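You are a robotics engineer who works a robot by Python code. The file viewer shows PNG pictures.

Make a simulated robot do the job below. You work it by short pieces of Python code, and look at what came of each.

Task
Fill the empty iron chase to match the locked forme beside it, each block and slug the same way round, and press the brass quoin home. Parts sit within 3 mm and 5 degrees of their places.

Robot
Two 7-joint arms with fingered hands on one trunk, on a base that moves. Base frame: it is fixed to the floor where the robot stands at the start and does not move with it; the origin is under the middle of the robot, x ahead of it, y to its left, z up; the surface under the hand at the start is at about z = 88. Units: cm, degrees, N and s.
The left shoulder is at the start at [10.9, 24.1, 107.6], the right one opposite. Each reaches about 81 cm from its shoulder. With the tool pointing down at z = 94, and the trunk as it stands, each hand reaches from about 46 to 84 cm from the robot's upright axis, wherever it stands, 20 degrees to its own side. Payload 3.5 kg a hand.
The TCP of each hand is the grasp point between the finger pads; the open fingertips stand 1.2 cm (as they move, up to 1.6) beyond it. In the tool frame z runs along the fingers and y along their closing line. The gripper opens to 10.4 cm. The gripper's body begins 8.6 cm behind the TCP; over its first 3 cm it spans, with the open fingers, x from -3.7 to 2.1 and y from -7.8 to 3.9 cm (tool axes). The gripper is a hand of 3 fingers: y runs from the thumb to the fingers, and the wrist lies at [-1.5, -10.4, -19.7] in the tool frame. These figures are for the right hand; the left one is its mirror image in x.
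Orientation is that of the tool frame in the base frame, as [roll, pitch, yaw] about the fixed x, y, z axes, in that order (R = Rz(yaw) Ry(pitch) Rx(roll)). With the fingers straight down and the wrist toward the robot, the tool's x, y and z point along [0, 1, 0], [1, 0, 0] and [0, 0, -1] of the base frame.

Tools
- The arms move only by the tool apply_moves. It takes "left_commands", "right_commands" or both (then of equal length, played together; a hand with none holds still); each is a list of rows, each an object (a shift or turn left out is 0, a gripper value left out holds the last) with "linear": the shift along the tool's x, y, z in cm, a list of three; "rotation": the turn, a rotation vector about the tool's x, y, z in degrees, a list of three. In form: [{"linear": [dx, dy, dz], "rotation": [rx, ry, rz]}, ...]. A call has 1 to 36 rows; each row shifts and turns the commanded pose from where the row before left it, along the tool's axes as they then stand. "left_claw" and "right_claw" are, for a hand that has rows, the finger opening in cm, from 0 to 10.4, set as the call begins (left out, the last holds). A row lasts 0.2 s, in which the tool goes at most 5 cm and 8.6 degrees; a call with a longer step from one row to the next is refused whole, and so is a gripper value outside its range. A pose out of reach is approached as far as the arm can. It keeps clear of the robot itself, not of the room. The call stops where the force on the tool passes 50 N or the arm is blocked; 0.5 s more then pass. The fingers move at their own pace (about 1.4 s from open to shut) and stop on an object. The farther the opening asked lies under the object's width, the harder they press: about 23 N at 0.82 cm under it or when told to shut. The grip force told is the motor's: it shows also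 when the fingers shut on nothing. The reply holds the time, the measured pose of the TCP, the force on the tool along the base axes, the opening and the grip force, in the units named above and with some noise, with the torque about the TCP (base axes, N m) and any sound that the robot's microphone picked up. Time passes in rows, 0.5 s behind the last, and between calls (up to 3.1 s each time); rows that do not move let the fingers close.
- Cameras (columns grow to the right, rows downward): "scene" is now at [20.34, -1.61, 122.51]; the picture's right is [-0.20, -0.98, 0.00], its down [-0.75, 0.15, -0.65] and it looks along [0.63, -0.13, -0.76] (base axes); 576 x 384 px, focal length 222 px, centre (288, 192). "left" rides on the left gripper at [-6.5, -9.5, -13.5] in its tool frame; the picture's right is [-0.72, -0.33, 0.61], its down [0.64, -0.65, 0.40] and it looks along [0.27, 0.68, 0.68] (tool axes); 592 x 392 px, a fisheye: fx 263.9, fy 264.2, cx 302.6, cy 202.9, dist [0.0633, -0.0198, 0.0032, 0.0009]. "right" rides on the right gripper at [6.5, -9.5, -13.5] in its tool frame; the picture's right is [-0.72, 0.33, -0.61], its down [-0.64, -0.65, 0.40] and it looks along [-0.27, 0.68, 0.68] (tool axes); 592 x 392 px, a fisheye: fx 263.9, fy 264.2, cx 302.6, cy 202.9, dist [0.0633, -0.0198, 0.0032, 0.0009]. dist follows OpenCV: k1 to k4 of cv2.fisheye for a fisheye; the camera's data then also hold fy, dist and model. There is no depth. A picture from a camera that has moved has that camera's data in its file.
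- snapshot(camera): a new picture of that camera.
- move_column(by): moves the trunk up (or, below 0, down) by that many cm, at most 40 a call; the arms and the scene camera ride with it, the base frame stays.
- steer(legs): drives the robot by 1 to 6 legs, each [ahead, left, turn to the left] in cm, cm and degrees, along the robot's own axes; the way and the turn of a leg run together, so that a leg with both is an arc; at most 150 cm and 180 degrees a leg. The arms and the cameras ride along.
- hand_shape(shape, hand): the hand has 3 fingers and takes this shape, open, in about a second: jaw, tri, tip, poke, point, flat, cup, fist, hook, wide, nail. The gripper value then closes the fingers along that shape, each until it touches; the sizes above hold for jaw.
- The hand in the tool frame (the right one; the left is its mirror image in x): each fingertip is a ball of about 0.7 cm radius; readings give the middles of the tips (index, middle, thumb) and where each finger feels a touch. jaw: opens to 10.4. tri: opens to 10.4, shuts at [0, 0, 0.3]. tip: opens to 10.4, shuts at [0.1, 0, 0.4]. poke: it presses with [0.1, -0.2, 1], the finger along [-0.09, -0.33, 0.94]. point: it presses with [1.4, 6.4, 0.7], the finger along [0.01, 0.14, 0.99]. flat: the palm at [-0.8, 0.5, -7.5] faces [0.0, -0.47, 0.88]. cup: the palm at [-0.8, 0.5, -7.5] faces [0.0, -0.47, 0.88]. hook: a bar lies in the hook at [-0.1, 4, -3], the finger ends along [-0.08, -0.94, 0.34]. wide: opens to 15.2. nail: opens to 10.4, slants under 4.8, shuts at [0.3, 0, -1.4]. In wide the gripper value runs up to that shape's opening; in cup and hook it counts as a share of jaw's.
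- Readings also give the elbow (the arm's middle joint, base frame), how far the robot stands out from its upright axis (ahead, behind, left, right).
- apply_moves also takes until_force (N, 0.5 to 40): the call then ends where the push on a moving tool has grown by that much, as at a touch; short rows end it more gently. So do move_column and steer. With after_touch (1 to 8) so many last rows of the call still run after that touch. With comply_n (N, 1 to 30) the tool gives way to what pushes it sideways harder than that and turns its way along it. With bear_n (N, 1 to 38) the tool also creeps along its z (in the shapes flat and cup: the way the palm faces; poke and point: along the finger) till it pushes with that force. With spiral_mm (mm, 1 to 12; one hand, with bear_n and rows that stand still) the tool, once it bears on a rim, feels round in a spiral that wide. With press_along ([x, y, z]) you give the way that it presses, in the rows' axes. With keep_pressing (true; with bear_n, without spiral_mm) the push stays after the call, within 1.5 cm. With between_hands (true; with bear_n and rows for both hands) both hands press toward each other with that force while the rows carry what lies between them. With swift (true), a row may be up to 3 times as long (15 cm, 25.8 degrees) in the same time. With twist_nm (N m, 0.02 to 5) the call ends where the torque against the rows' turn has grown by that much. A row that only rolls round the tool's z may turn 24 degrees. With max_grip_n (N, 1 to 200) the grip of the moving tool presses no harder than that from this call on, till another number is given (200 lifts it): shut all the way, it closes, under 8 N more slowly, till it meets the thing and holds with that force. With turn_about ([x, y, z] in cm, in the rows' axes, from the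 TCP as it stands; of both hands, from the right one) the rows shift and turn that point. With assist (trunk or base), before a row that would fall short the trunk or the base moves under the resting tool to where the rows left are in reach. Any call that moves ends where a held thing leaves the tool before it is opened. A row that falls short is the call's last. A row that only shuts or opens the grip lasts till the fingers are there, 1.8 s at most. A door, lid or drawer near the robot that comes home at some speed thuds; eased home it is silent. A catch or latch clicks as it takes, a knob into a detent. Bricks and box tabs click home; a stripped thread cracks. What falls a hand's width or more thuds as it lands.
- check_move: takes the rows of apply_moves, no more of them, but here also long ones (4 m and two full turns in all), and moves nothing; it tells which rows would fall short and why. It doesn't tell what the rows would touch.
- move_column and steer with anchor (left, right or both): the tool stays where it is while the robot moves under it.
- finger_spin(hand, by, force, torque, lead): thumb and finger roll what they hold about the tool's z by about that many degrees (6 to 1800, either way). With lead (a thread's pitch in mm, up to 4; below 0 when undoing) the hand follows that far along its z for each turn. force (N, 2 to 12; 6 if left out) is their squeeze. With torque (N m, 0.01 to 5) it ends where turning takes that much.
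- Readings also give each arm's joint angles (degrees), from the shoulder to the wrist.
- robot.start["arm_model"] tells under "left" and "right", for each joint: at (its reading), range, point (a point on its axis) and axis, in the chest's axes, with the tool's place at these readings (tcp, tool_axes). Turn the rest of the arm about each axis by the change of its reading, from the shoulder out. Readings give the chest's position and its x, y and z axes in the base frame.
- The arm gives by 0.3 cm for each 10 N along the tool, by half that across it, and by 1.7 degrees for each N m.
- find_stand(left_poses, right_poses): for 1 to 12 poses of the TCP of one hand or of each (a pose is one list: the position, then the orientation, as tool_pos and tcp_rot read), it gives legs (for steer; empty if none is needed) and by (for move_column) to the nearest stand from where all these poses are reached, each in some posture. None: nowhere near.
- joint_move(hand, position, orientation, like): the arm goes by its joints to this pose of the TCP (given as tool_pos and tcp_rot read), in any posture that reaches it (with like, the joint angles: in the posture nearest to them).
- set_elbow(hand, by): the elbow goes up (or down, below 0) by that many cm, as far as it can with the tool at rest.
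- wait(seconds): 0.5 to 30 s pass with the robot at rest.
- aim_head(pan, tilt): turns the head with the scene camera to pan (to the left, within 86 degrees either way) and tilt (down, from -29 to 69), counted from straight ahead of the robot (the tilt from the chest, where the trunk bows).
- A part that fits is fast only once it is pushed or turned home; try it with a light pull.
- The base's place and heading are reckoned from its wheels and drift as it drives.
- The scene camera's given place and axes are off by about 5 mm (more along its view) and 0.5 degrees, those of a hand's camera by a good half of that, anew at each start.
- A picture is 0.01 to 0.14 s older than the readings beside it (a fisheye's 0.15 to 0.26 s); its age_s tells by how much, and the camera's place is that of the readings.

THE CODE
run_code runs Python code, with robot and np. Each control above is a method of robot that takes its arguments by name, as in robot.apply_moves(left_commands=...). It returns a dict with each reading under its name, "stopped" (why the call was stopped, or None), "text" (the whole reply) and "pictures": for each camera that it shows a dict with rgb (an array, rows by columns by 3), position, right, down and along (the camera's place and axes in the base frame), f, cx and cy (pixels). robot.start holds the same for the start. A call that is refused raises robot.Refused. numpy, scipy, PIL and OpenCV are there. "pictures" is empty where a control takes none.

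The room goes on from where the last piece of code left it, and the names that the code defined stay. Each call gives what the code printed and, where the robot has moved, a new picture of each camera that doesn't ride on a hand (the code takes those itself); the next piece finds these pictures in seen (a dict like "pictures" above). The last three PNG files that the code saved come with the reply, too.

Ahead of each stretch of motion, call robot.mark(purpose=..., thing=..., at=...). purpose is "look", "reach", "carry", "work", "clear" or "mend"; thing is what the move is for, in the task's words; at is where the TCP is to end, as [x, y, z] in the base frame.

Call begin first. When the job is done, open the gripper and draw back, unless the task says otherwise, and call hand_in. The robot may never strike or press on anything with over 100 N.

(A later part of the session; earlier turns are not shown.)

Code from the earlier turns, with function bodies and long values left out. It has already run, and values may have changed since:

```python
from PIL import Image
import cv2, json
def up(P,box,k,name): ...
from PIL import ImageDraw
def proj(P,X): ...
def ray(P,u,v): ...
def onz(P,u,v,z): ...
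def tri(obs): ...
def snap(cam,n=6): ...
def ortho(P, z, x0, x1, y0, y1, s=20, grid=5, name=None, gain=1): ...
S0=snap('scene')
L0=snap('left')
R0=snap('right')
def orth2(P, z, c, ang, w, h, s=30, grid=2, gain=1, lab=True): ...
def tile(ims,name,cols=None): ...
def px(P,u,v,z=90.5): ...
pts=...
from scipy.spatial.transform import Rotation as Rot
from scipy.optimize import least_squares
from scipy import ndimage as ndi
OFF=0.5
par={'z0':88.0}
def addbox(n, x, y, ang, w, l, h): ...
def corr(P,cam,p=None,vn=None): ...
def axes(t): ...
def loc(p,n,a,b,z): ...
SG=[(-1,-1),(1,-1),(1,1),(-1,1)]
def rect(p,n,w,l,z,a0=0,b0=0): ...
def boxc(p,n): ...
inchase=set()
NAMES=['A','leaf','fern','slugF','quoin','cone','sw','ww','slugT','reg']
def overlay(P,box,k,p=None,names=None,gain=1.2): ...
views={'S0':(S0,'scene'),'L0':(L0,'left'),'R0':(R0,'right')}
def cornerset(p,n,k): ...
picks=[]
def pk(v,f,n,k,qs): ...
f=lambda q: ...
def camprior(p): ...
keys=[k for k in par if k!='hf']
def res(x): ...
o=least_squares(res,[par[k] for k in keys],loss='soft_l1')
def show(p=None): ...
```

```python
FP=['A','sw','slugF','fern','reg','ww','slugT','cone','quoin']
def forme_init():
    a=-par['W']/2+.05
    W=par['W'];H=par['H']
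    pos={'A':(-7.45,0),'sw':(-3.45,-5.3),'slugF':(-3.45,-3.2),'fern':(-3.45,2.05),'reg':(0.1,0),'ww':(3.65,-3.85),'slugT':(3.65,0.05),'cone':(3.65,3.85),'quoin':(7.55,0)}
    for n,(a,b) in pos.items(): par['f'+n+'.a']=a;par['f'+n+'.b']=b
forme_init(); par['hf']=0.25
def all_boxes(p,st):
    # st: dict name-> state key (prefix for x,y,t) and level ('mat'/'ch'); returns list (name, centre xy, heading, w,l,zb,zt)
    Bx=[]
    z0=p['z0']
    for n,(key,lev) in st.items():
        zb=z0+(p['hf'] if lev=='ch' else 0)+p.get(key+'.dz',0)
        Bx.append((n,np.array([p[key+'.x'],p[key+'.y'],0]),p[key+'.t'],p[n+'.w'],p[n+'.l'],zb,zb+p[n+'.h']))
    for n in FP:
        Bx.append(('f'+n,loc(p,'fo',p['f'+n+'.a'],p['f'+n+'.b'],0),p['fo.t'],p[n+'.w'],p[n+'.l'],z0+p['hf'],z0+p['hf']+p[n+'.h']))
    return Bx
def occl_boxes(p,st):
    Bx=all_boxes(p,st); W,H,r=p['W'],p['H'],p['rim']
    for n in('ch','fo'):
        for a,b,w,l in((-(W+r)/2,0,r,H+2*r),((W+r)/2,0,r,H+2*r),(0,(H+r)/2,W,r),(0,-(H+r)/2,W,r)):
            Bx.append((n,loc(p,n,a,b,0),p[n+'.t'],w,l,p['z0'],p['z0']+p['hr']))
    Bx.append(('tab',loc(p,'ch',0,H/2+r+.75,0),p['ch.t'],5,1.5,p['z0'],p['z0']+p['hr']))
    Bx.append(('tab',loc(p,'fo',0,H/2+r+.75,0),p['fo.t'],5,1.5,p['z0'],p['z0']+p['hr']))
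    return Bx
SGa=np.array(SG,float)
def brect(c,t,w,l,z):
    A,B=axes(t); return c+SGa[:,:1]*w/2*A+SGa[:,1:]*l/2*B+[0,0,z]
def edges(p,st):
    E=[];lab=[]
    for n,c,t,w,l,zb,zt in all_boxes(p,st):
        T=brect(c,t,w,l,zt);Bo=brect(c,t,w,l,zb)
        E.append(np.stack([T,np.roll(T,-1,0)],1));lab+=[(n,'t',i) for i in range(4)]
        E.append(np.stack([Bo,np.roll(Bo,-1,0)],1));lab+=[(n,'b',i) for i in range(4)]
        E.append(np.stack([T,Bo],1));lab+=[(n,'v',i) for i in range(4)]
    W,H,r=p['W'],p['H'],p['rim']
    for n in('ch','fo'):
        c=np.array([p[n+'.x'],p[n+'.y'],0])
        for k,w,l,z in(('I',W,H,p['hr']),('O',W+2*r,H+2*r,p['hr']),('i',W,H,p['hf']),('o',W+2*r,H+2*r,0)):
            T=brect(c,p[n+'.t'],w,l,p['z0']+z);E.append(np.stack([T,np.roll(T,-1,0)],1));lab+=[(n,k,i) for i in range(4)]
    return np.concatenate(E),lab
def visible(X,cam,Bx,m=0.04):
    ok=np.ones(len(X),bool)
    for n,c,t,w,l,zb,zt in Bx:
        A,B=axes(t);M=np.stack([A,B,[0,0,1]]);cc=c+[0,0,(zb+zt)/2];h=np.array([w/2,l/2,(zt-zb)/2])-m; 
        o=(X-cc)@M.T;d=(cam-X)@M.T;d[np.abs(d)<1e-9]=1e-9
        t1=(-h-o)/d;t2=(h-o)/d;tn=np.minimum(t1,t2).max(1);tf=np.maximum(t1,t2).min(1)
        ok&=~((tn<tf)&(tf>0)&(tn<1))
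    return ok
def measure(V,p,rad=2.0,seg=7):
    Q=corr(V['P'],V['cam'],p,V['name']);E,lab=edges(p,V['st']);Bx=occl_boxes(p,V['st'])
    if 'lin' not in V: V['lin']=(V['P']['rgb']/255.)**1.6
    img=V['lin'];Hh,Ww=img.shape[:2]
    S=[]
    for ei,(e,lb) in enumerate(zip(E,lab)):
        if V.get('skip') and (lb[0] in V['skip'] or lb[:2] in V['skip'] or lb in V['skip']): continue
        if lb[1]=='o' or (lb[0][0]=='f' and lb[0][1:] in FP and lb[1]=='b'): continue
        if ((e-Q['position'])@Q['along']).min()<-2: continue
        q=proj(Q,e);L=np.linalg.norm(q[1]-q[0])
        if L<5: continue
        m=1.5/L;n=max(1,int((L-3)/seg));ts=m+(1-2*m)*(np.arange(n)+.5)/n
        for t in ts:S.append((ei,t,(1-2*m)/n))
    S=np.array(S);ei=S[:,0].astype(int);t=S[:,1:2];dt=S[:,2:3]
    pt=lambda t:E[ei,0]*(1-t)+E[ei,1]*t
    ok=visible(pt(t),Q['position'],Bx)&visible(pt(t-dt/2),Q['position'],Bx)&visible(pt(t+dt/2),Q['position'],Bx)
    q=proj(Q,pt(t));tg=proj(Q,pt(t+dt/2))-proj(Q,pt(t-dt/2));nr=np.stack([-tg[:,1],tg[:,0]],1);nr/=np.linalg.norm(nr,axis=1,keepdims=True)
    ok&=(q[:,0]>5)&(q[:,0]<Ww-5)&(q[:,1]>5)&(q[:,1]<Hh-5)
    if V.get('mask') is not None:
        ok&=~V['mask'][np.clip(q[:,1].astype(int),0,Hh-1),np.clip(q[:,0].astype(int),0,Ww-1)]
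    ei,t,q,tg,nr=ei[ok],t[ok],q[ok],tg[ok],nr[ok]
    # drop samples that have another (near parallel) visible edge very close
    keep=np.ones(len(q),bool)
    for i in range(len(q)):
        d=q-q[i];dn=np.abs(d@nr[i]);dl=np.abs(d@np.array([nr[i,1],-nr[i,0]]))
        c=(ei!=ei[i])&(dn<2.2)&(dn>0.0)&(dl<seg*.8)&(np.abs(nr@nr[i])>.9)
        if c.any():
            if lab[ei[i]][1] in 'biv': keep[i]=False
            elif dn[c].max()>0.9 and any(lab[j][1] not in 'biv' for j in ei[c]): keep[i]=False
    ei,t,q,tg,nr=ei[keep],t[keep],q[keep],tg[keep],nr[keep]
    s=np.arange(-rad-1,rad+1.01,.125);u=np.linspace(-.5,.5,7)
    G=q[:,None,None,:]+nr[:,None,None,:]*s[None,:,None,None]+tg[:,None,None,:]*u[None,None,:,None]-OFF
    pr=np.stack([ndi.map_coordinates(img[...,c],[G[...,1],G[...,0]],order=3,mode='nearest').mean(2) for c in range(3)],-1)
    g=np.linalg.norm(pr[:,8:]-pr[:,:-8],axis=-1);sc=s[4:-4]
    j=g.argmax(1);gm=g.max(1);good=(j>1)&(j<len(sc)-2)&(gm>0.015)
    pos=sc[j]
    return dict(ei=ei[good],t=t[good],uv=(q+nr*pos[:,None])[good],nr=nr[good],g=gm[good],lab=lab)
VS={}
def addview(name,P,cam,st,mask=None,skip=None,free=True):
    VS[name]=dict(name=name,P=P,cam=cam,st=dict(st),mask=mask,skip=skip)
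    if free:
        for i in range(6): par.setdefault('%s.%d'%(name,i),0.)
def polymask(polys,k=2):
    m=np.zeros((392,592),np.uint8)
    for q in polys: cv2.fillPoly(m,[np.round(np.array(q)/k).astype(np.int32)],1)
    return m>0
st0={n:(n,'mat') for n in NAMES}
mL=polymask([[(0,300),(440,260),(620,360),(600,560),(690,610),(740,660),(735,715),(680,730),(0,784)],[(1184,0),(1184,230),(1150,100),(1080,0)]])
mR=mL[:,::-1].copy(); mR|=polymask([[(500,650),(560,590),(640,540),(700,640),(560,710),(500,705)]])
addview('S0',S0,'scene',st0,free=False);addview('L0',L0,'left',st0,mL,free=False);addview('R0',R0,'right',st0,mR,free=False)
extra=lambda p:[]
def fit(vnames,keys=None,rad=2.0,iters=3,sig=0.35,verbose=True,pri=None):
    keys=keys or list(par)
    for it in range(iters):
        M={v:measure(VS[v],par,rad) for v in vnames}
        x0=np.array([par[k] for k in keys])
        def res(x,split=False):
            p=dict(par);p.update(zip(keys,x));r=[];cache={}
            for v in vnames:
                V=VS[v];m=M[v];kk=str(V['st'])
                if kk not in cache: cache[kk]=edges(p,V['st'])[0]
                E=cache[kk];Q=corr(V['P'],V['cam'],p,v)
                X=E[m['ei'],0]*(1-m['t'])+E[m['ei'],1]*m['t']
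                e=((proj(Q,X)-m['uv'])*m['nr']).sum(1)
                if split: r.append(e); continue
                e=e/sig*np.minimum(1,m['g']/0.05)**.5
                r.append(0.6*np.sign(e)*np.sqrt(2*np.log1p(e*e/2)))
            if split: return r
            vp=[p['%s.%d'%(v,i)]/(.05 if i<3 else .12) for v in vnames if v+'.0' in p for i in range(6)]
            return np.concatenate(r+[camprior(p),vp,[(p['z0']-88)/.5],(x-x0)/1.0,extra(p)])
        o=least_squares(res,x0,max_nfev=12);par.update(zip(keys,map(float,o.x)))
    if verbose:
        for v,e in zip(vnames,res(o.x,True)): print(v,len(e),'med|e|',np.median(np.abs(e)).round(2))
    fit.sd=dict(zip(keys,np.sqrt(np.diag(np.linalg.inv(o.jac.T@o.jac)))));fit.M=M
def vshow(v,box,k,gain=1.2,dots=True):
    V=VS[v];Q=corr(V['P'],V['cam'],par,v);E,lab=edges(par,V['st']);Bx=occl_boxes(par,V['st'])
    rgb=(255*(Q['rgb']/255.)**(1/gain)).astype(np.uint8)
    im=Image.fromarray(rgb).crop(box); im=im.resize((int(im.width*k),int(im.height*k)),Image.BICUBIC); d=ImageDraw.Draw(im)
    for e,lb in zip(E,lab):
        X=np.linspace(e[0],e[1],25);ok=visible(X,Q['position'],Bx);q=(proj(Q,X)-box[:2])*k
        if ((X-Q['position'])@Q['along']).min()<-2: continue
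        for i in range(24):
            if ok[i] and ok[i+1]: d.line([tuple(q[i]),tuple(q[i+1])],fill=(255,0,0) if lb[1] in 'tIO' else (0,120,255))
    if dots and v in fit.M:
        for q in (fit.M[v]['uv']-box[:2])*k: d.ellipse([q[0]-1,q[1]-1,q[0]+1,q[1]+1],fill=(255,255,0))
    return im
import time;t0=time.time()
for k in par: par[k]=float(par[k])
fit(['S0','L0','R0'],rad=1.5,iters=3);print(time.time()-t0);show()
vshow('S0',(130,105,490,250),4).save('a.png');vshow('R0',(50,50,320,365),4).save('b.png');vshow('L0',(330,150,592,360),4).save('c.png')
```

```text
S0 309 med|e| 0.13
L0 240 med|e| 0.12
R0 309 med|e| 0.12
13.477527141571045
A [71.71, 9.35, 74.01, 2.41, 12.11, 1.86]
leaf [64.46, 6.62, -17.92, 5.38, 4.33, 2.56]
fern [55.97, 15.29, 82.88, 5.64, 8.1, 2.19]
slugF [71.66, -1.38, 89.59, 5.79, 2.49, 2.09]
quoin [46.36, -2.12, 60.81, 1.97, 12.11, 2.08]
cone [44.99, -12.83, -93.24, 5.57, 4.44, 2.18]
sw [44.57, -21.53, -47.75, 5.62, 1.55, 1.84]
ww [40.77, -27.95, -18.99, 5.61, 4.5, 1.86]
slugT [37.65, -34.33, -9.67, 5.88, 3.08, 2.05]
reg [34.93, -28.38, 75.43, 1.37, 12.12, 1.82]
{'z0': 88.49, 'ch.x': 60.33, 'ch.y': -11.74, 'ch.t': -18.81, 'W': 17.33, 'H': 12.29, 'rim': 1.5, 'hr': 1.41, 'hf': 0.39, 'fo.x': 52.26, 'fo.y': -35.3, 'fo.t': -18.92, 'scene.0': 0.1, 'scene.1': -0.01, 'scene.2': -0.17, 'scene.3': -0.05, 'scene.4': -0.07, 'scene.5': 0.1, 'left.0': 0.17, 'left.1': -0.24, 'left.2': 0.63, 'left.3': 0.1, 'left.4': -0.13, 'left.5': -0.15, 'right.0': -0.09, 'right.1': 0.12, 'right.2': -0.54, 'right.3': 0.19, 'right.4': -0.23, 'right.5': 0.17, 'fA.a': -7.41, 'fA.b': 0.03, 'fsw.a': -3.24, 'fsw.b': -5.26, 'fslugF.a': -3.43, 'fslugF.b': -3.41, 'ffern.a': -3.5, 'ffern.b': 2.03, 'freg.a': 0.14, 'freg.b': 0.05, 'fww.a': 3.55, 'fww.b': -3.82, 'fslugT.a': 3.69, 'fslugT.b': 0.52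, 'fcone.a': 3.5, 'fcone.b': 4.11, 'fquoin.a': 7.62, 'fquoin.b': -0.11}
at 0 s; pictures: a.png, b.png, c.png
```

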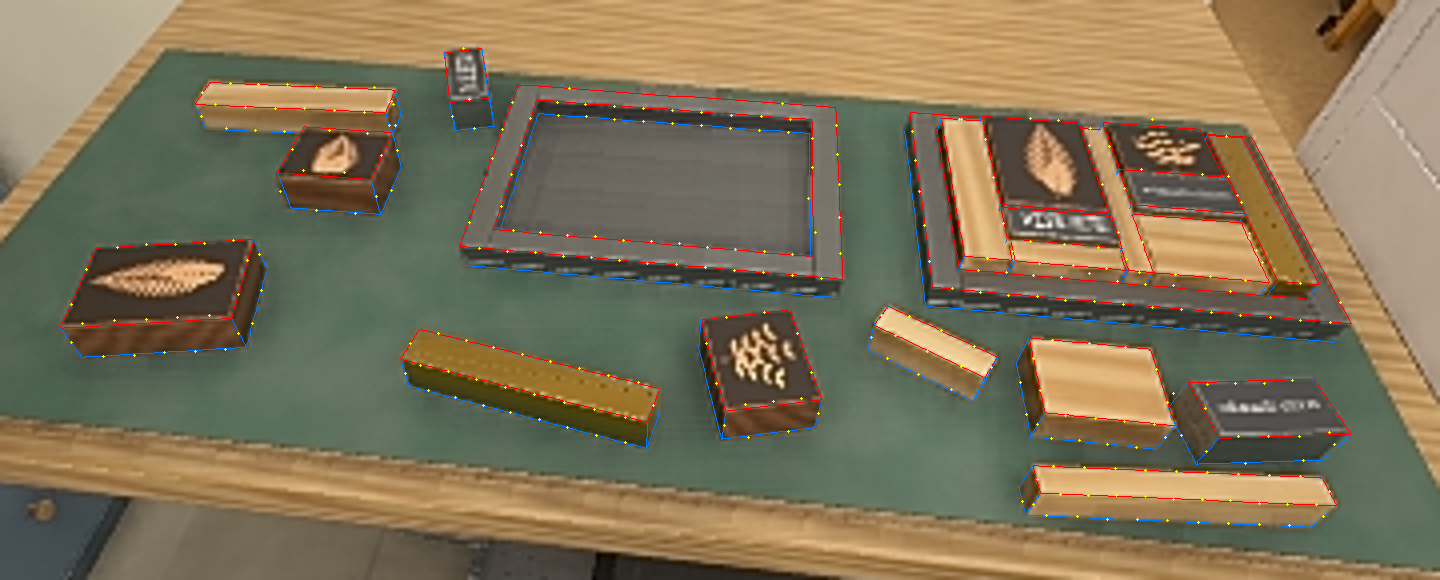

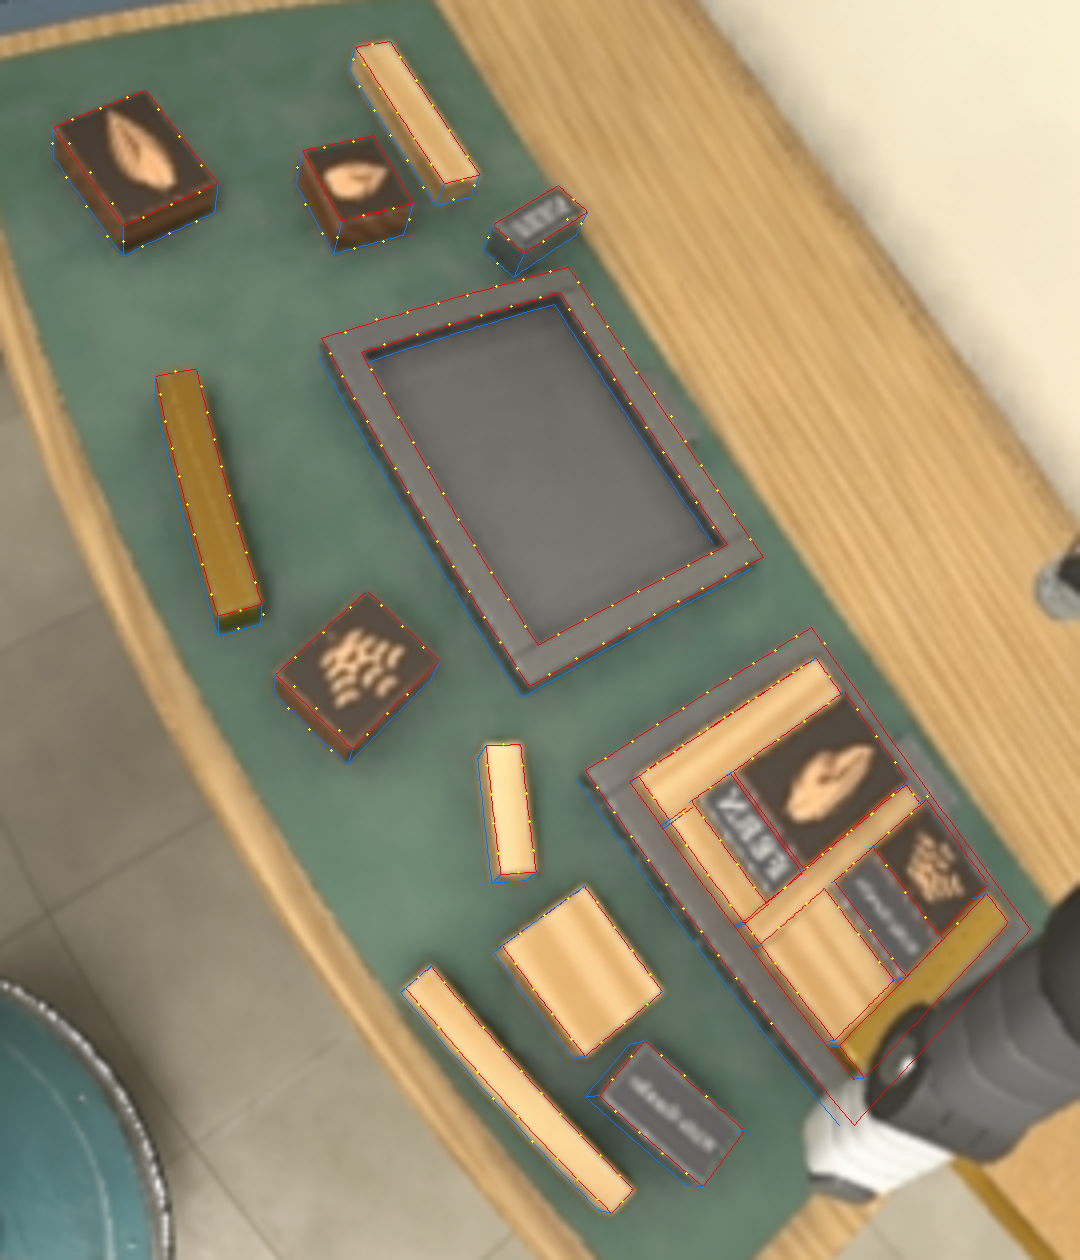

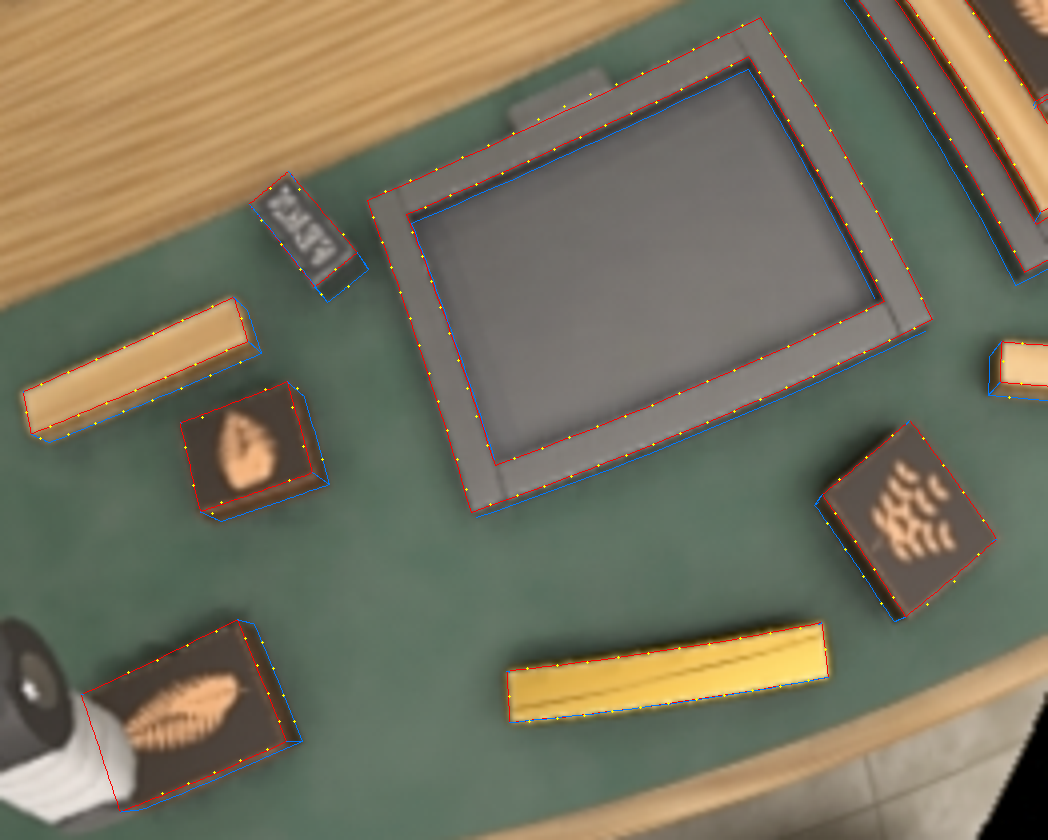

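```python
AM=robot.start['arm_model']
state=dict(robot.start)
print([k for k in state])
def Rtool(hd,tx=0,ty=0):
    t=np.radians(hd);y=np.array([np.cos(t),np.sin(t),0]);z=np.array([0,0,-1.]);R=np.stack([np.cross(y,z),y,z],1)
    return R@Rot.from_rotvec(np.radians([tx,ty,0])).as_matrix()
def rpy2R(r): return Rot.from_euler('xyz',r,degrees=True).as_matrix()
def R2rpy(R): return Rot.from_matrix(R).as_euler('xyz',degrees=True)
def fk(h,q,cp=None,ca=None):
    m=AM[h];cp=np.array(state['chest position'] if cp is None else cp);ca=np.array(state['chest axes'] if ca is None else ca).T
    R=np.eye(3);t=np.zeros(3);pts=[]
    for i in range(7):
        pts.append(R@m['point'][i]+t)
        Ri=Rot.from_rotvec(np.radians(q[i]-m['at'][i])*np.array(m['axis'][i])).as_matrix();p=np.array(m['point'][i])
        t=R@(p-Ri@p)+t;R=R@Ri
    return cp+ca@(R@m['tcp']+t),ca@R@np.array(m['tool_axes']).T,cp+np.array(pts)@ca.T
def ik(h,pos,R,q0=None,cp=None,ca=None,n=4):
    rg=np.array(AM[h]['range']);best=None;rs=np.random.RandomState(0)
    seeds=[np.array(q0 if q0 is not None else AM[h]['at'])]+[np.array([60,40,-40,80,50,-40,30])+rs.randn(7)*25 for i in range(n-1)]
    for s in seeds:
        def r(q):
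            p,Rr,pts=fk(h,q,cp,ca);u=(q-rg.mean(1))/(np.diff(rg,axis=1)[:,0]/2)
            return np.concatenate([p-pos,np.degrees(Rot.from_matrix(Rr@R.T).as_rotvec())*.3,0.3*u**5])
        o=least_squares(r,np.clip(s,rg[:,0]+1,rg[:,1]-1),bounds=(rg[:,0],rg[:,1]),max_nfev=40)
        if best is None or o.cost<best.cost:best=o
    q=best.x;return q,np.linalg.norm(best.fun[:6]),np.minimum(q-rg[:,0],rg[:,1]-q).min(),fk(h,q,cp,ca)[2][3]
TG={'A':(-7.42,0),'sw':(-3.4,-5.3),'slugF':(-3.4,-3.2),'fern':(-3.4,2.05),'reg':(0.15,0),'ww':(3.7,-3.85),'slugT':(3.7,0.05),'cone':(3.7,3.85),'quoin':(7.6,0)}
for n in FP:
    for nm,off in(('a+',-90),('a-',90),('b+',0),('b-',180)):
        for h in('left','right'):
            w=lambda x:(x+180)%360-180
            flips=[0] if n in('fern','cone','slugF') else [0,180]
            hp=w(par['ch.t']+off)
            if abs(hp)>120: continue
            b=ik(h,loc(par,'ch',*TG[n],90.8),Rtool(hp),n=2)
            if b[1]>.3: continue
            for fl in flips:
                hk=w(par[n+'.t']+off+fl)
                if abs(hk)>135: continue
                a=ik(h,loc(par,n,0,0,90.5),Rtool(hk),n=2)
                print(n,nm,h,'pick',round(hk),'err %.1f mar %.0f'%a[1:3],a[3].round(),'| place',round(hp),'mar %.0f'%b[2],b[3].round())
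```

```text
['stopped', 'text', 'time', 'left_tool_pos', 'left_tcp_rot', 'left_contact_force', 'left_wrist_torque', 'left_opening', 'left_grasp_force', 'left_shape', 'left_fingertips', 'left_joint angles', 'left_elbow', 'right_tool_pos', 'right_tcp_rot', 'right_contact_force', 'right_wrist_torque', 'right_opening', 'right_grasp_force', 'right_shape', 'right_fingertips', 'right_joint angles', 'right_elbow', 'trunk travel left (down, up)', 'robot x, y, heading', 'stands out', 'chest position', 'chest axes', 'head pan, tilt', 'pictures', 'arm_model']
A a- right pick -16 err 2.2 mar 0 [ 37. -10. 109.] | place 71 mar 45 [ 40. -33. 105.]
A b+ left pick 74 err 2.1 mar 6 [ 39.  12. 109.] | place -19 mar 31 [ 41.  25. 109.]
A b+ left pick -106 err 4.4 mar 9 [ 41.  22. 109.] | place -19 mar 31 [ 41.  25. 109.]
A b+ right pick 74 err 3.5 mar 7 [ 39. -13. 108.] | place -19 mar 32 [ 40. -28. 114.]
A b+ right pick -106 err 11.3 mar 0 [ 37. -10. 109.] | place -19 mar 32 [ 40. -28. 114.]
sw a+ left pick 42 err 5.6 mar 0 [ 37.  10. 111.] | place -109 mar 24 [ 41.  22. 107.]
sw a+ right pick 42 err 0.0 mar 9 [ 22. -52. 106.] | place -109 mar 6 [ 39. -16. 116.]
sw a- right pick 42 err 0.0 mar 9 [ 22. -52. 106.] | place 71 mar 49 [ 37. -39. 105.]
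sw b+ left pick -48 err 0.0 mar 12 [ 40.  15. 110.] | place -19 mar 31 [ 41.  25. 111.]
sw b+ left pick 132 err 8.8 mar 0 [ 37.  10. 111.] | place -19 mar 31 [ 41.  25. 111.]
sw b+ right pick -48 err 0.0 mar 9 [ 33. -41. 120.] | place -19 mar 30 [ 39. -31. 116.]
sw b+ right pick 132 err 0.0 mar 25 [ 31. -46. 109.] | place -19 mar 30 [ 39. -31. 116.]
slugF a+ left pick 0 err 0.0 mar 19 [ 41.  19. 109.] | place -109 mar 17 [ 40.  18. 108.]
slugF a+ right pick 0 err 0.0 mar 25 [ 41. -22. 108.] | place -109 mar 3 [ 39. -15. 114.]
slugF b+ left pick 90 err 6.8 mar 0 [ 37.  10. 109.] | place -19 mar 29 [ 41.  24. 110.]
slugF b+ right pick 90 err 3.2 mar 10 [ 40. -18. 109.] | place -19 mar 31 [ 39. -32. 115.]
fern b+ left pick 83 err 0.0 mar 18 [ 38.  27. 120.] | place -19 mar 21 [ 41.  20. 109.]
fern b+ right pick 83 err 0.0 mar 17 [ 40. -18. 108.] | place -19 mar 33 [ 40. -32. 113.]
reg a+ right pick -15 err 5.7 mar 0 [ 19. -53. 111.] | place -109 mar 5 [ 40. -18. 114.]
reg a- right pick -15 err 5.7 mar 0 [ 19. -53. 111.] | place 71 mar 46 [ 37. -39. 105.]
reg b+ left pick 75 err 12.5 mar 0 [ 37.  10. 114.] | place -19 mar 19 [ 41.  19. 110.]
reg b+ left pick -105 err 0.2 mar 0 [ 37.  10. 110.] | place -19 mar 19 [ 41.  19. 110.]
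reg b+ right pick 75 err 0.0 mar 9 [ 11. -54. 108.] | place -19 mar 32 [ 38. -35. 114.]
reg b+ right pick -105 err 1.3 mar 0 [ 28. -37. 129.] | place -19 mar 32 [ 38. -35. 114.]
ww a+ left pick -109 err 0.9 mar 0 [ 37.  10. 109.] | place -109 mar 9 [ 39.  14. 108.]
ww a+ left pick 71 err 11.7 mar 0 [ 37.  10. 112.] | place -109 mar 9 [ 39.  14. 108.]
ww a+ right pick -109 err 0.1 mar 0 [ 30. -35. 128.] | place -109 mar 12 [ 39. -22. 119.]
ww a+ right pick 71 err 0.0 mar 18 [ 16. -54. 105.] | place -109 mar 12 [ 39. -22. 119.]
ww a- right pick 71 err 0.0 mar 18 [ 16. -54. 105.] | place 71 mar 47 [ 34. -43. 105.]
ww a- right pick -109 err 0.1 mar 0 [ 30. -35. 128.] | place 71 mar 47 [ 34. -43. 105.]
ww b+ left pick -19 err 3.2 mar 0 [ 37.  10. 110.] | place -19 mar 17 [ 40.  18. 111.]
ww b+ right pick -19 err 2.2 mar 0 [ 22. -52. 111.] | place -19 mar 30 [ 36. -38. 115.]
slugT a+ right pick -100 err 0.0 mar 2 [ 26. -48. 119.] | place -109 mar 9 [ 40. -22. 117.]
slugT a+ right pick 80 err 0.0 mar 24 [ 11. -54. 108.] | place -109 mar 9 [ 40. -22. 117.]
slugT a- right pick 80 err 0.0 mar 24 [ 11. -54. 108.] | place 71 mar 45 [ 35. -42. 105.]
slugT a- right pick -100 err 0.0 mar 2 [ 26. -48. 119.] | place 71 mar 45 [ 35. -42. 105.]
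slugT b+ left pick -10 err 8.6 mar 0 [ 37.  10. 109.] | place -19 mar 13 [ 40.  16. 110.]
slugT b+ right pick -10 err 2.6 mar 0 [  9. -54. 108.] | place -19 mar 32 [ 37. -38. 114.]
cone a- right pick -3 err 0.0 mar 6 [ 34. -41. 116.] | place 71 mar 42 [ 37. -40. 105.]
cone b+ left pick -93 err 0.0 mar 29 [ 41.  25. 106.] | place -19 mar 5 [ 39.  12. 109.]
cone b+ right pick -93 err 0.0 mar 4 [ 35. -24. 126.] | place -19 mar 34 [ 37. -38. 112.]
quoin a+ right pick -29 err 0.0 mar 26 [ 38. -24. 122.] | place -109 mar 12 [ 39. -26. 118.]
quoin a- right pick -29 err 0.0 mar 26 [ 38. -24. 122.] | place 71 mar 44 [ 33. -44. 105.]
quoin b+ left pick 61 err 0.0 mar 11 [ 36.  15. 121.] | place -19 mar 5 [ 39.  12. 110.]
quoin b+ left pick -119 err 0.0 mar 38 [ 40.  31. 105.] | place -19 mar 5 [ 39.  12. 110.]
quoin b+ right pick 61 err 0.0 mar 24 [ 37. -39. 106.] | place -19 mar 31 [ 35. -42. 113.]
quoin b+ right pick -119 err 0.0 mar 0 [ 34. -11. 123.] | place -19 mar 31 [ 35. -42. 113.]
at 0 s; pictures: none, as the robot has not moved
```

```python
def CQ(v): V=VS[v];return corr(V['P'],V['cam'],par,v)
def face(v,n,s=50,flip=0,m=.6,gain=1.3):
    if n[0]=='f' and n[1:] in FP:
        c=loc(par,'fo',par[n+'.a'],par[n+'.b'],0);t=par['fo.t'];z=par['z0']+par['hf']+2.3;k=n[1:]
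    else:
        key,lev=VS[v]['st'][n];c=[par[key+'.x'],par[key+'.y']];t=par[key+'.t'];z=par['z0']+2.3+(par['hf'] if lev=='ch' else 0);k=n
    return orth2(CQ(v),z,c,t+flip,par[k+'.w']+2*m,par[k+'.l']+2*m,s,grid=0,gain=gain)
tile([face('S0','fslugF'),face('R0','fslugF'),face('S0','fslugT'),face('R0','fslugT'),
      face('L0','slugF'),face('R0','slugF'),face('S0','slugT'),face('R0','slugT'),
      face('L0','slugF',flip=180),face('R0','slugF',flip=180),face('S0','slugT',flip=180),face('R0','slugT',flip=180)],'a.png',4)
tile([face('S0','fcone',40),face('R0','fcone',40),face('L0','cone',40),face('R0','cone',40),face('S0','cone',40),face('S0','ffern',40),face('R0','ffern',40),face('L0','fern',40),face('R0','fern',40),face('S0','fern',40)],'b.png',5)
```

```text
at 0 s; pictures: a.png, b.png
```

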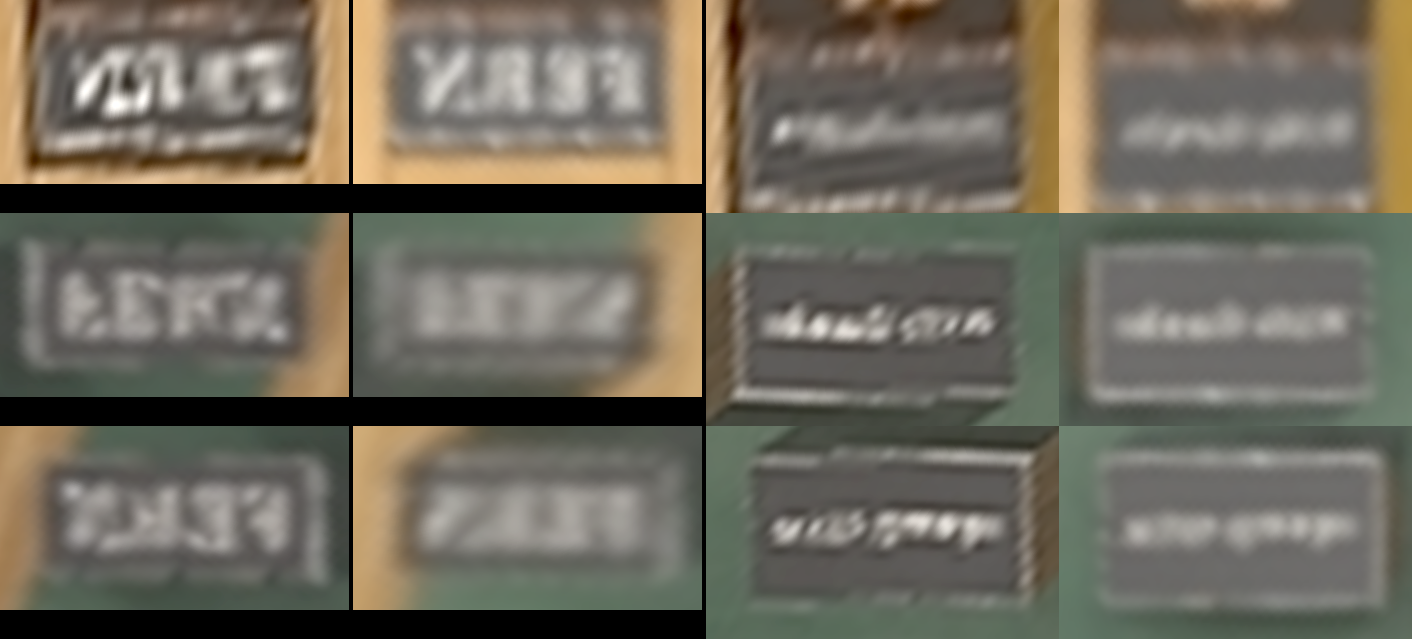

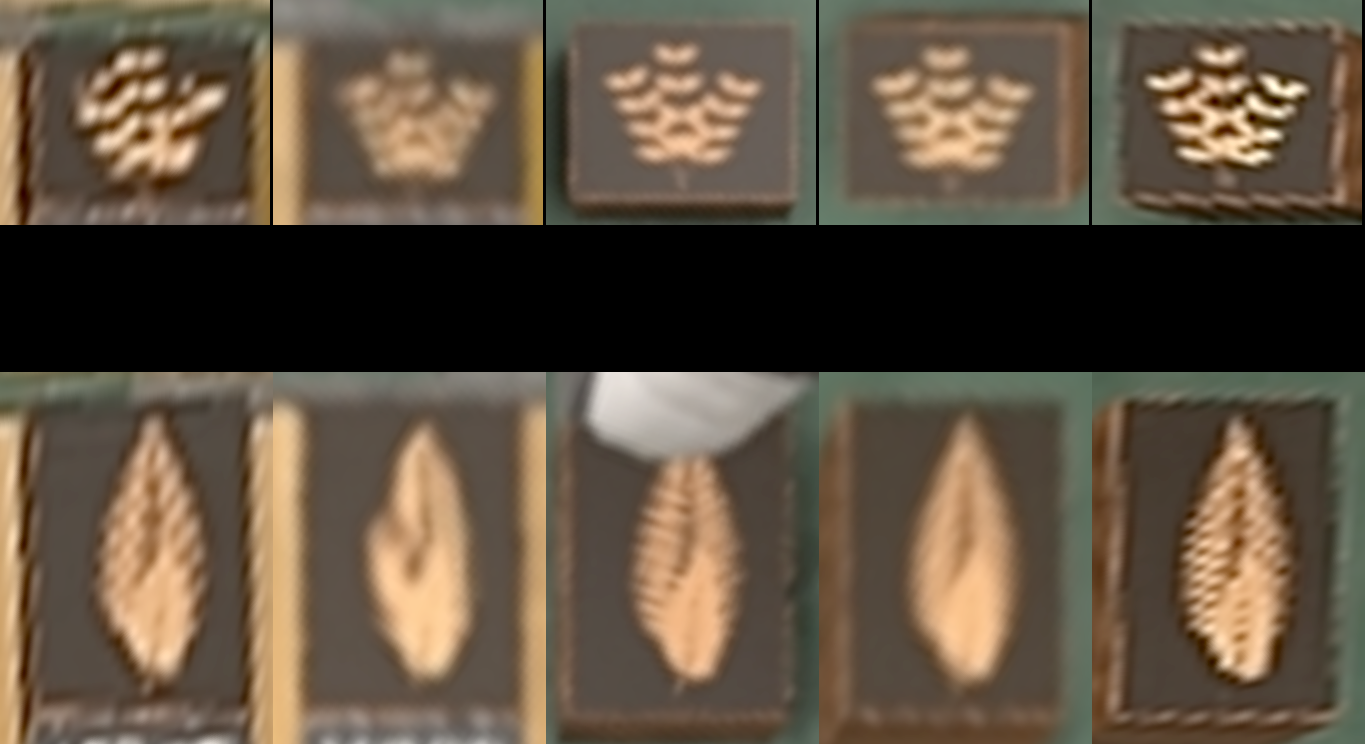

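```python
par['slugF.t']-=180
plan=[('fern','left',0),('slugF','right',90),('sw','right',90),('cone','right',90),('slugT','right',90),('ww','right',90),('reg','right',0),('A','left',0),('quoin','right',0)]
cp0=np.array(state['chest position']);ca0=np.array(state['chest axes'])
def stand(dx,dy,dt,dz=0,verbose=False):
    Rz=Rot.from_euler('z',dt,degrees=True).as_matrix();cp=Rz@cp0+[dx,dy,dz];ca=ca0@Rz.T;out=[]
    for n,h,off in plan:
        a=ik(h,loc(par,n,0,0,90.5),Rtool(par[n+'.t']+off),q0=[70,40,-50,70,50,-50,40],cp=cp,ca=ca,n=1)
        if n in('A','fern','quoin','slugF'): b=ik(h,loc(par,'ch',*TG[n],91),Rtool(par['ch.t']+off),q0=[70,40,-50,70,50,-50,40],cp=cp,ca=ca,n=1)
        else: b=a
        out.append('%s %d/%d'%(n,a[2]-10*a[1],b[2]-10*b[1]))
        if verbose: print(n,a[0].round(),a[3].round(),b[0].round())
    print((dx,dy,dt,dz),' '.join(out))
t0=time.time()
stand(0,0,0,verbose=True)
for c in[(3,5,0),(4,8,0),(2,8,0),(3,8,-10),(0,5,-18),(3,3,-10),(4,10,-10),(5,12,0),(3,6,8),(4,5,0,8)]: stand(*c)
print(time.time()-t0)
print(robot.find_stand(left_poses=[list(loc(par,'A',0,0,90.3))+list(R2rpy(Rtool(74))),list(loc(par,'fern',0,0,90.5))+list(R2rpy(Rtool(83)))],right_poses=[list(loc(par,n,0,0,90.3))+list(R2rpy(Rtool(par[n+'.t']+o))) for n,h,o in plan if h=='right']))
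```

```text
fern [ 132.   10. -124.   86.  101.  -97.  147.] [ 38.  27. 120.] [107.  -2. -88.  66.  63. -69.  54.]
slugF [106.   2. -86.  51.  59. -70.  54.] [ 41. -22. 108.] [ 97.  32. -73.  86.  95. -67. -20.]
sw [ 85.  73. -62. 135.  80. -65.  20.] [ 22. -52. 105.] [ 85.  73. -62. 135.  80. -65.  20.]
cone [ 125.   40. -104.  138.   63.  -85.  105.] [ 34. -41. 116.] [ 125.   40. -104.  138.   63.  -85.  105.]
slugT [ 96.  95. -77. 120. 124. -73. -58.] [ 11. -54. 108.] [ 96.  95. -77. 120. 124. -73. -58.]
ww [ 55.  83. -32. 126. 110. -68. -33.] [ 16. -54. 105.] [ 55.  83. -32. 126. 110. -68. -33.]
reg [ 95.  96. -75. 135. 118. -64. -41.] [ 11. -54. 108.] [ 95.  96. -75. 135. 118. -64. -41.]
A [107. -17. -92.  12.  56. -94. 100.] [ 39.  12. 109.] [107.   8. -88.  77.  62. -70.  55.]
quoin [100.  35. -80. 120.  75. -64.  26.] [ 37. -39. 106.] [116.  41. -98. 111.  61. -86.  90.]
(0, 0, 0, 0) fern 17/21 slugF 24/47 sw 9/9 cone 5/5 slugT 23/23 ww 18/18 reg 8/8 A -15/30 quoin 24/29
(3, 5, 0, 0) fern 18/13 slugF 38/47 sw 6/6 cone -12/-12 slugT 26/26 ww 18/18 reg 10/10 A -17/23 quoin 13/23
(4, 8, 0, 0) fern 17/7 slugF 41/43 sw 7/7 cone -21/-21 slugT 30/30 ww 21/21 reg 13/13 A -21/18 quoin 10/21
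(2, 8, 0, 0) fern 16/5 slugF 42/44 sw 11/11 cone -9/-9 slugT 32/32 ww 24/24 reg 16/16 A -32/16 quoin 14/26
(3, 8, -10, 0) fern 11/24 slugF 23/45 sw 16/16 cone 4/4 slugT 32/32 ww 28/28 reg 20/20 A 10/34 quoin 23/30
(0, 5, -18, 0) fern 11/40 slugF -22/27 sw 29/29 cone 20/20 slugT 33/33 ww 39/39 reg 28/28 A 14/37 quoin 39/38
(3, 3, -10, 0) fern 11/34 slugF 14/45 sw 13/13 cone 6/6 slugT 28/28 ww 22/22 reg 13/13 A 14/40 quoin 26/33
(4, 10, -10, 0) fern 10/21 slugF 29/44 sw 16/16 cone 1/1 slugT 30/30 ww 29/29 reg 21/21 A 7/30 quoin 20/31
(5, 12, 0, 0) fern 13/-3 slugF 40/42 sw 10/10 cone -28/-28 slugT 28/28 ww 26/26 reg 19/19 A -32/10 quoin 7/19
(3, 6, 8, 0) fern 12/-9 slugF 39/38 sw 2/2 cone -34/-34 slugT 26/26 ww 16/16 reg 10/10 A -46/7 quoin 5/16
(4, 5, 0, 8) fern 11/14 slugF 39/44 sw 5/5 cone -16/-16 slugT 25/25 ww 17/17 reg 9/9 A -13/24 quoin 12/21
25.57347059249878
{'stopped': None, 'text': 'legs: [[7.5, 0.0, 0.0], [0.0, 0.0, -15.0]]\nby: 0.0', 'legs': [[7.5, 0.0, 0.0], [0.0, 0.0, -15.0]], 'by': 0.0, 'pictures': {}}
at 0 s; pictures: scene
```

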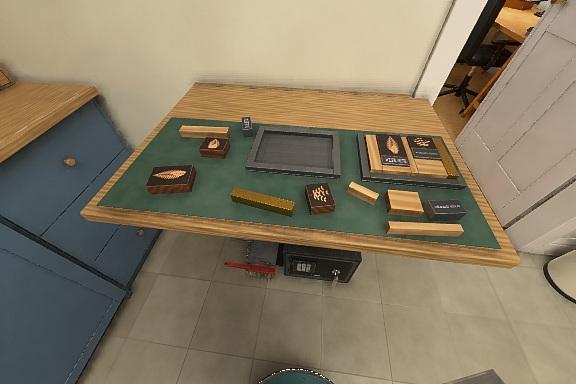

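```python
for c in[(2,9,-12),(2,10,-14),(3,10,-14),(1,10,-12),(3,12,-16),(4,11,-18.8),(2,12,-13)]: stand(*c)
stand(2,10,-13,verbose=True)
```

```text
(2, 9, -12, 0) fern 11/25 slugF 18/43 sw 21/21 cone 8/8 slugT 30/30 ww 34/34 reg 24/24 A 8/35 quoin 27/36
(2, 10, -14, 0) fern 10/27 slugF 15/42 sw 24/24 cone 10/10 slugT 29/29 ww 37/37 reg 27/27 A 10/36 quoin 29/34
(3, 10, -14, 0) fern 8/27 slugF 18/43 sw 22/22 cone 7/7 slugT 30/30 ww 35/35 reg 25/25 A 11/36 quoin 27/34
(1, 10, -12, 0) fern 13/23 slugF 17/42 sw 24/24 cone 10/10 slugT 29/29 ww 37/37 reg 28/28 A 0/32 quoin 29/37
(3, 12, -16, 0) fern 7/27 slugF 16/42 sw 26/26 cone 9/9 slugT 28/28 ww 36/36 reg 30/30 A 10/36 quoin 28/35
(4, 11, -18.8, 0) fern 4/34 slugF 11/40 sw 25/25 cone 10/10 slugT 29/29 ww 37/37 reg 29/29 A 12/37 quoin 29/38
(2, 12, -13, 0) fern 11/21 slugF 21/42 sw 25/25 cone 8/8 slugT 28/28 ww 36/36 reg 30/30 A 0/30 quoin 28/33
fern [ 137.   12. -129.   94.  111.  -96.  161.] [ 44.  29. 122.] [109.   3. -91.  71.  61. -74.  67.]
slugF [106.  -5. -86.  45.  64. -65.  42.] [ 37. -17. 109.] [ 98.  24. -73.  75. 102. -72. -36.]
sw [ 82.  65. -58. 120.  89. -68.  -3.] [ 15. -45. 103.] [ 82.  65. -58. 120.  89. -68.  -3.]
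cone [116.  45. -97. 135.  60. -80.  84.] [ 25. -40. 112.] [116.  45. -97. 135.  60. -80.  84.]
slugT [ 94.  77. -73.  99. 124. -85. -71.] [ 10. -46. 107.] [ 94.  77. -73.  99. 124. -85. -71.]
ww [ 86.  71. -62. 108. 115. -77. -50.] [ 12. -46. 105.] [ 86.  71. -62. 108. 115. -77. -50.]
reg [ 72.  81. -49. 117. 119. -78. -55.] [  7. -46. 105.] [ 72.  81. -49. 117. 119. -78. -55.]
A [ 109.  -13. -105.   14.   71. -104.  109.] [ 44.  15. 109.] [111.  12. -93.  84.  62. -75.  71.]
quoin [ 98.  34. -78. 116.  85. -63.   7.] [ 29. -36. 105.] [107.  38. -87. 103.  58. -82.  73.]
(2, 10, -13, 0) fern 11/25 slugF 18/43 sw 23/23 cone 9/9 slugT 29/29 ww 36/36 reg 27/27 A 8/34 quoin 28/32
at 0 s; pictures: none, as the robot has not moved
```

```python
from scipy.spatial.transform import Slerp
from scipy.interpolate import CubicSpline, PchipInterpolator
def pose(h): return np.array(state[h+'_tool_pos'],float),rpy2R(state[h+'_tcp_rot'])
def heading(R): return np.degrees(np.arctan2(R[1,1],R[0,1]))
def mkrows(start,wps,v=3.2,w=7.0,n=None,ease=True):
    # wps: list of (pos,R); one flowing path through them
    Ps=[np.array(start[0],float)]+[np.array(p,float) for p,R in wps];Rs=[start[1]]+[R for p,R in wps]
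    d=[max(np.linalg.norm(Ps[i+1]-Ps[i])/v,np.degrees(Rot.from_matrix(Rs[i].T@Rs[i+1]).magnitude())/w,1e-3) for i in range(len(wps))]
    T=np.r_[0,np.cumsum(d)];fp=PchipInterpolator(T,Ps) if len(T)>2 else (lambda t:Ps[0]+np.outer(np.atleast_1d(t)/T[-1],Ps[1]-Ps[0]));fr=Slerp(T,Rot.from_matrix(np.array(Rs)))
    N=n or max(1,int(np.ceil(T[-1]+(1.6 if ease and T[-1]>1 else 0))))
    while True:
        sp=np.ones(N)
        if ease and N>=3: sp[0]=sp[-1]=.45
        if ease and N>=7: sp[0]=sp[-1]=.35;sp[1]=sp[-2]=.75
        ts=np.clip(np.r_[0,np.cumsum(sp)]/sp.sum()*T[-1],0,T[-1]);X=fp(ts);RR=fr(ts).as_matrix()
        rows=[dict(linear=(RR[i].T@(X[i+1]-X[i])).tolist(),rotation=np.degrees(Rot.from_matrix(RR[i].T@RR[i+1]).as_rotvec()).tolist()) for i in range(N)]
        if n or all(np.linalg.norm(r['linear'])<4.9 and np.linalg.norm(r['rotation'])<8.5 for r in rows): return rows
        N+=1
def upd(r,hands=('left','right'),quiet=False):
    global state
    state=dict(state);state.update({k:v for k,v in r.items() if k!='pictures'})
    if quiet: return r
    print('t',r.get('time'),'stopped:',r.get('stopped'),'chest',r.get('chest position'))
    for h in hands:
        p,R=pose(h);print(h,p,'hd %.2f'%heading(R),'rot',state[h+'_tcp_rot'],'F',state[h+'_contact_force'],'T',state[h+'_wrist_torque'],'open',state[h+'_opening'],'grip',state[h+'_grasp_force'],'\n   tips',state[h+'_fingertips'],'q',state[h+'_joint angles'])
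    known=('time','left_tool','left_tcp','left_contact_force:','left_wrist','left_open','left_grasp','left_shape','left_fingertips','left_joint','left_elbow','right_tool','right_tcp','right_contact_force:','right_wrist','right_open','right_grasp','right_shape','right_fingertips','right_joint','right_elbow','trunk','robot x','stands','chest','head pan')
    for l in r['text'].split('\n'):
        if not l.startswith(known): print('  >',l)
    return r
def go(h,wps,claw=None,v=3.2,w=7.0,still=0,check=False,n=None,ease=True,**kw):
    rows=mkrows(pose(h),wps,v,w,n,ease)+[dict(linear=[0,0,0],rotation=[0,0,0])]*still
    if check: print(len(rows),robot.check_move(**{h+'_commands':rows})['text']);return
    a={h+'_commands':rows};a.update(kw)
    if claw is not None:a[h+'_claw']=claw
    return upd(robot.apply_moves(**a),(h,))
def fingers(h,claw,n=1,**kw): return upd(robot.apply_moves(**{h+'_commands':[dict(linear=[0,0,0],rotation=[0,0,0])]*n,h+'_claw':claw},**kw),(h,))
Rf=Rtool(par['fern.t'])
pf=loc(par,'fern',0,0,97.0)
go('left',[(np.array([55.5,11,108]),Rtool(35)),(pf,Rf)],check=True)
go('left',[(np.array([55.5,11,108]),Rtool(35)),(pf,Rf),(pf-[0,0,6.3],Rf),(pf,Rf),(loc(par,'ch',-3.4,1.5,95),Rtool(-18.8)),(loc(par,'ch',-3.4,1.5,91),Rtool(-18.8))],check=True,v=4.5,w=8)
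```

```text
14 every row is in reach
left fingertips at the last pose, as now bent (base frame): [[57.3, 21.0, 96.7], [55.6, 21.4, 96.6], [55.3, 9.5, 96.8]]
32 every row is in reach
left fingertips at the last pose, as now bent (base frame): [[68.2, -11.4, 90.7], [68.8, -9.8, 90.6], [57.3, -7.0, 90.8]]
at 0 s; pictures: scene
```

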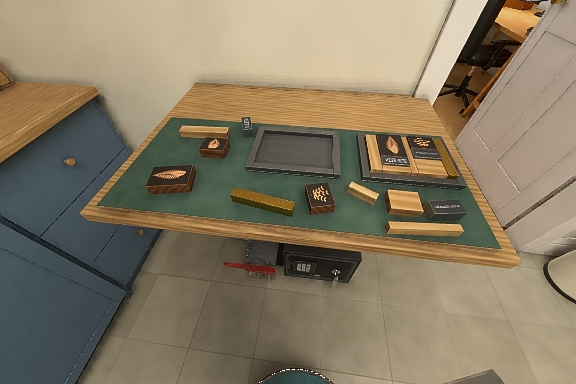

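```python
pf=loc(par,'fern',0,0,96.0)
robot.mark(purpose='reach',thing='fern block',at=pf.tolist())
go('left',[(np.array([55.5,11.5,107]),Rtool(38)),(pf,Rf)],claw=9.8)
L1=snap('left',4);S1=snap('scene',4)
up(L1,(0,0,592,392),2,'l.png');up(S1,(100,40,400,240),4,'s.png')
```

```text
t 3.3 stopped: None chest [8.84, -0.05, 108.07]
left [55.92 15.41 96.  ] hd 82.80 rot [179.9, 0.1, 172.8] F [-0.9, 0.1, -0.4] T [-0.04, -0.01, -0.01] open 9.76 grip 0.1 
   tips [[-0.55, 5.43, 0.37], [1.08, 5.54, 0.41], [0.0, -5.67, 0.17]] q [134.6, 11.8, -117.9, 84.2, 100.7, -104.8, 143.3]
  > left joints allow a turn about the tool's z of: [240.0, -60.0]
at 3 s; pictures: scene, l.png, s.png
```

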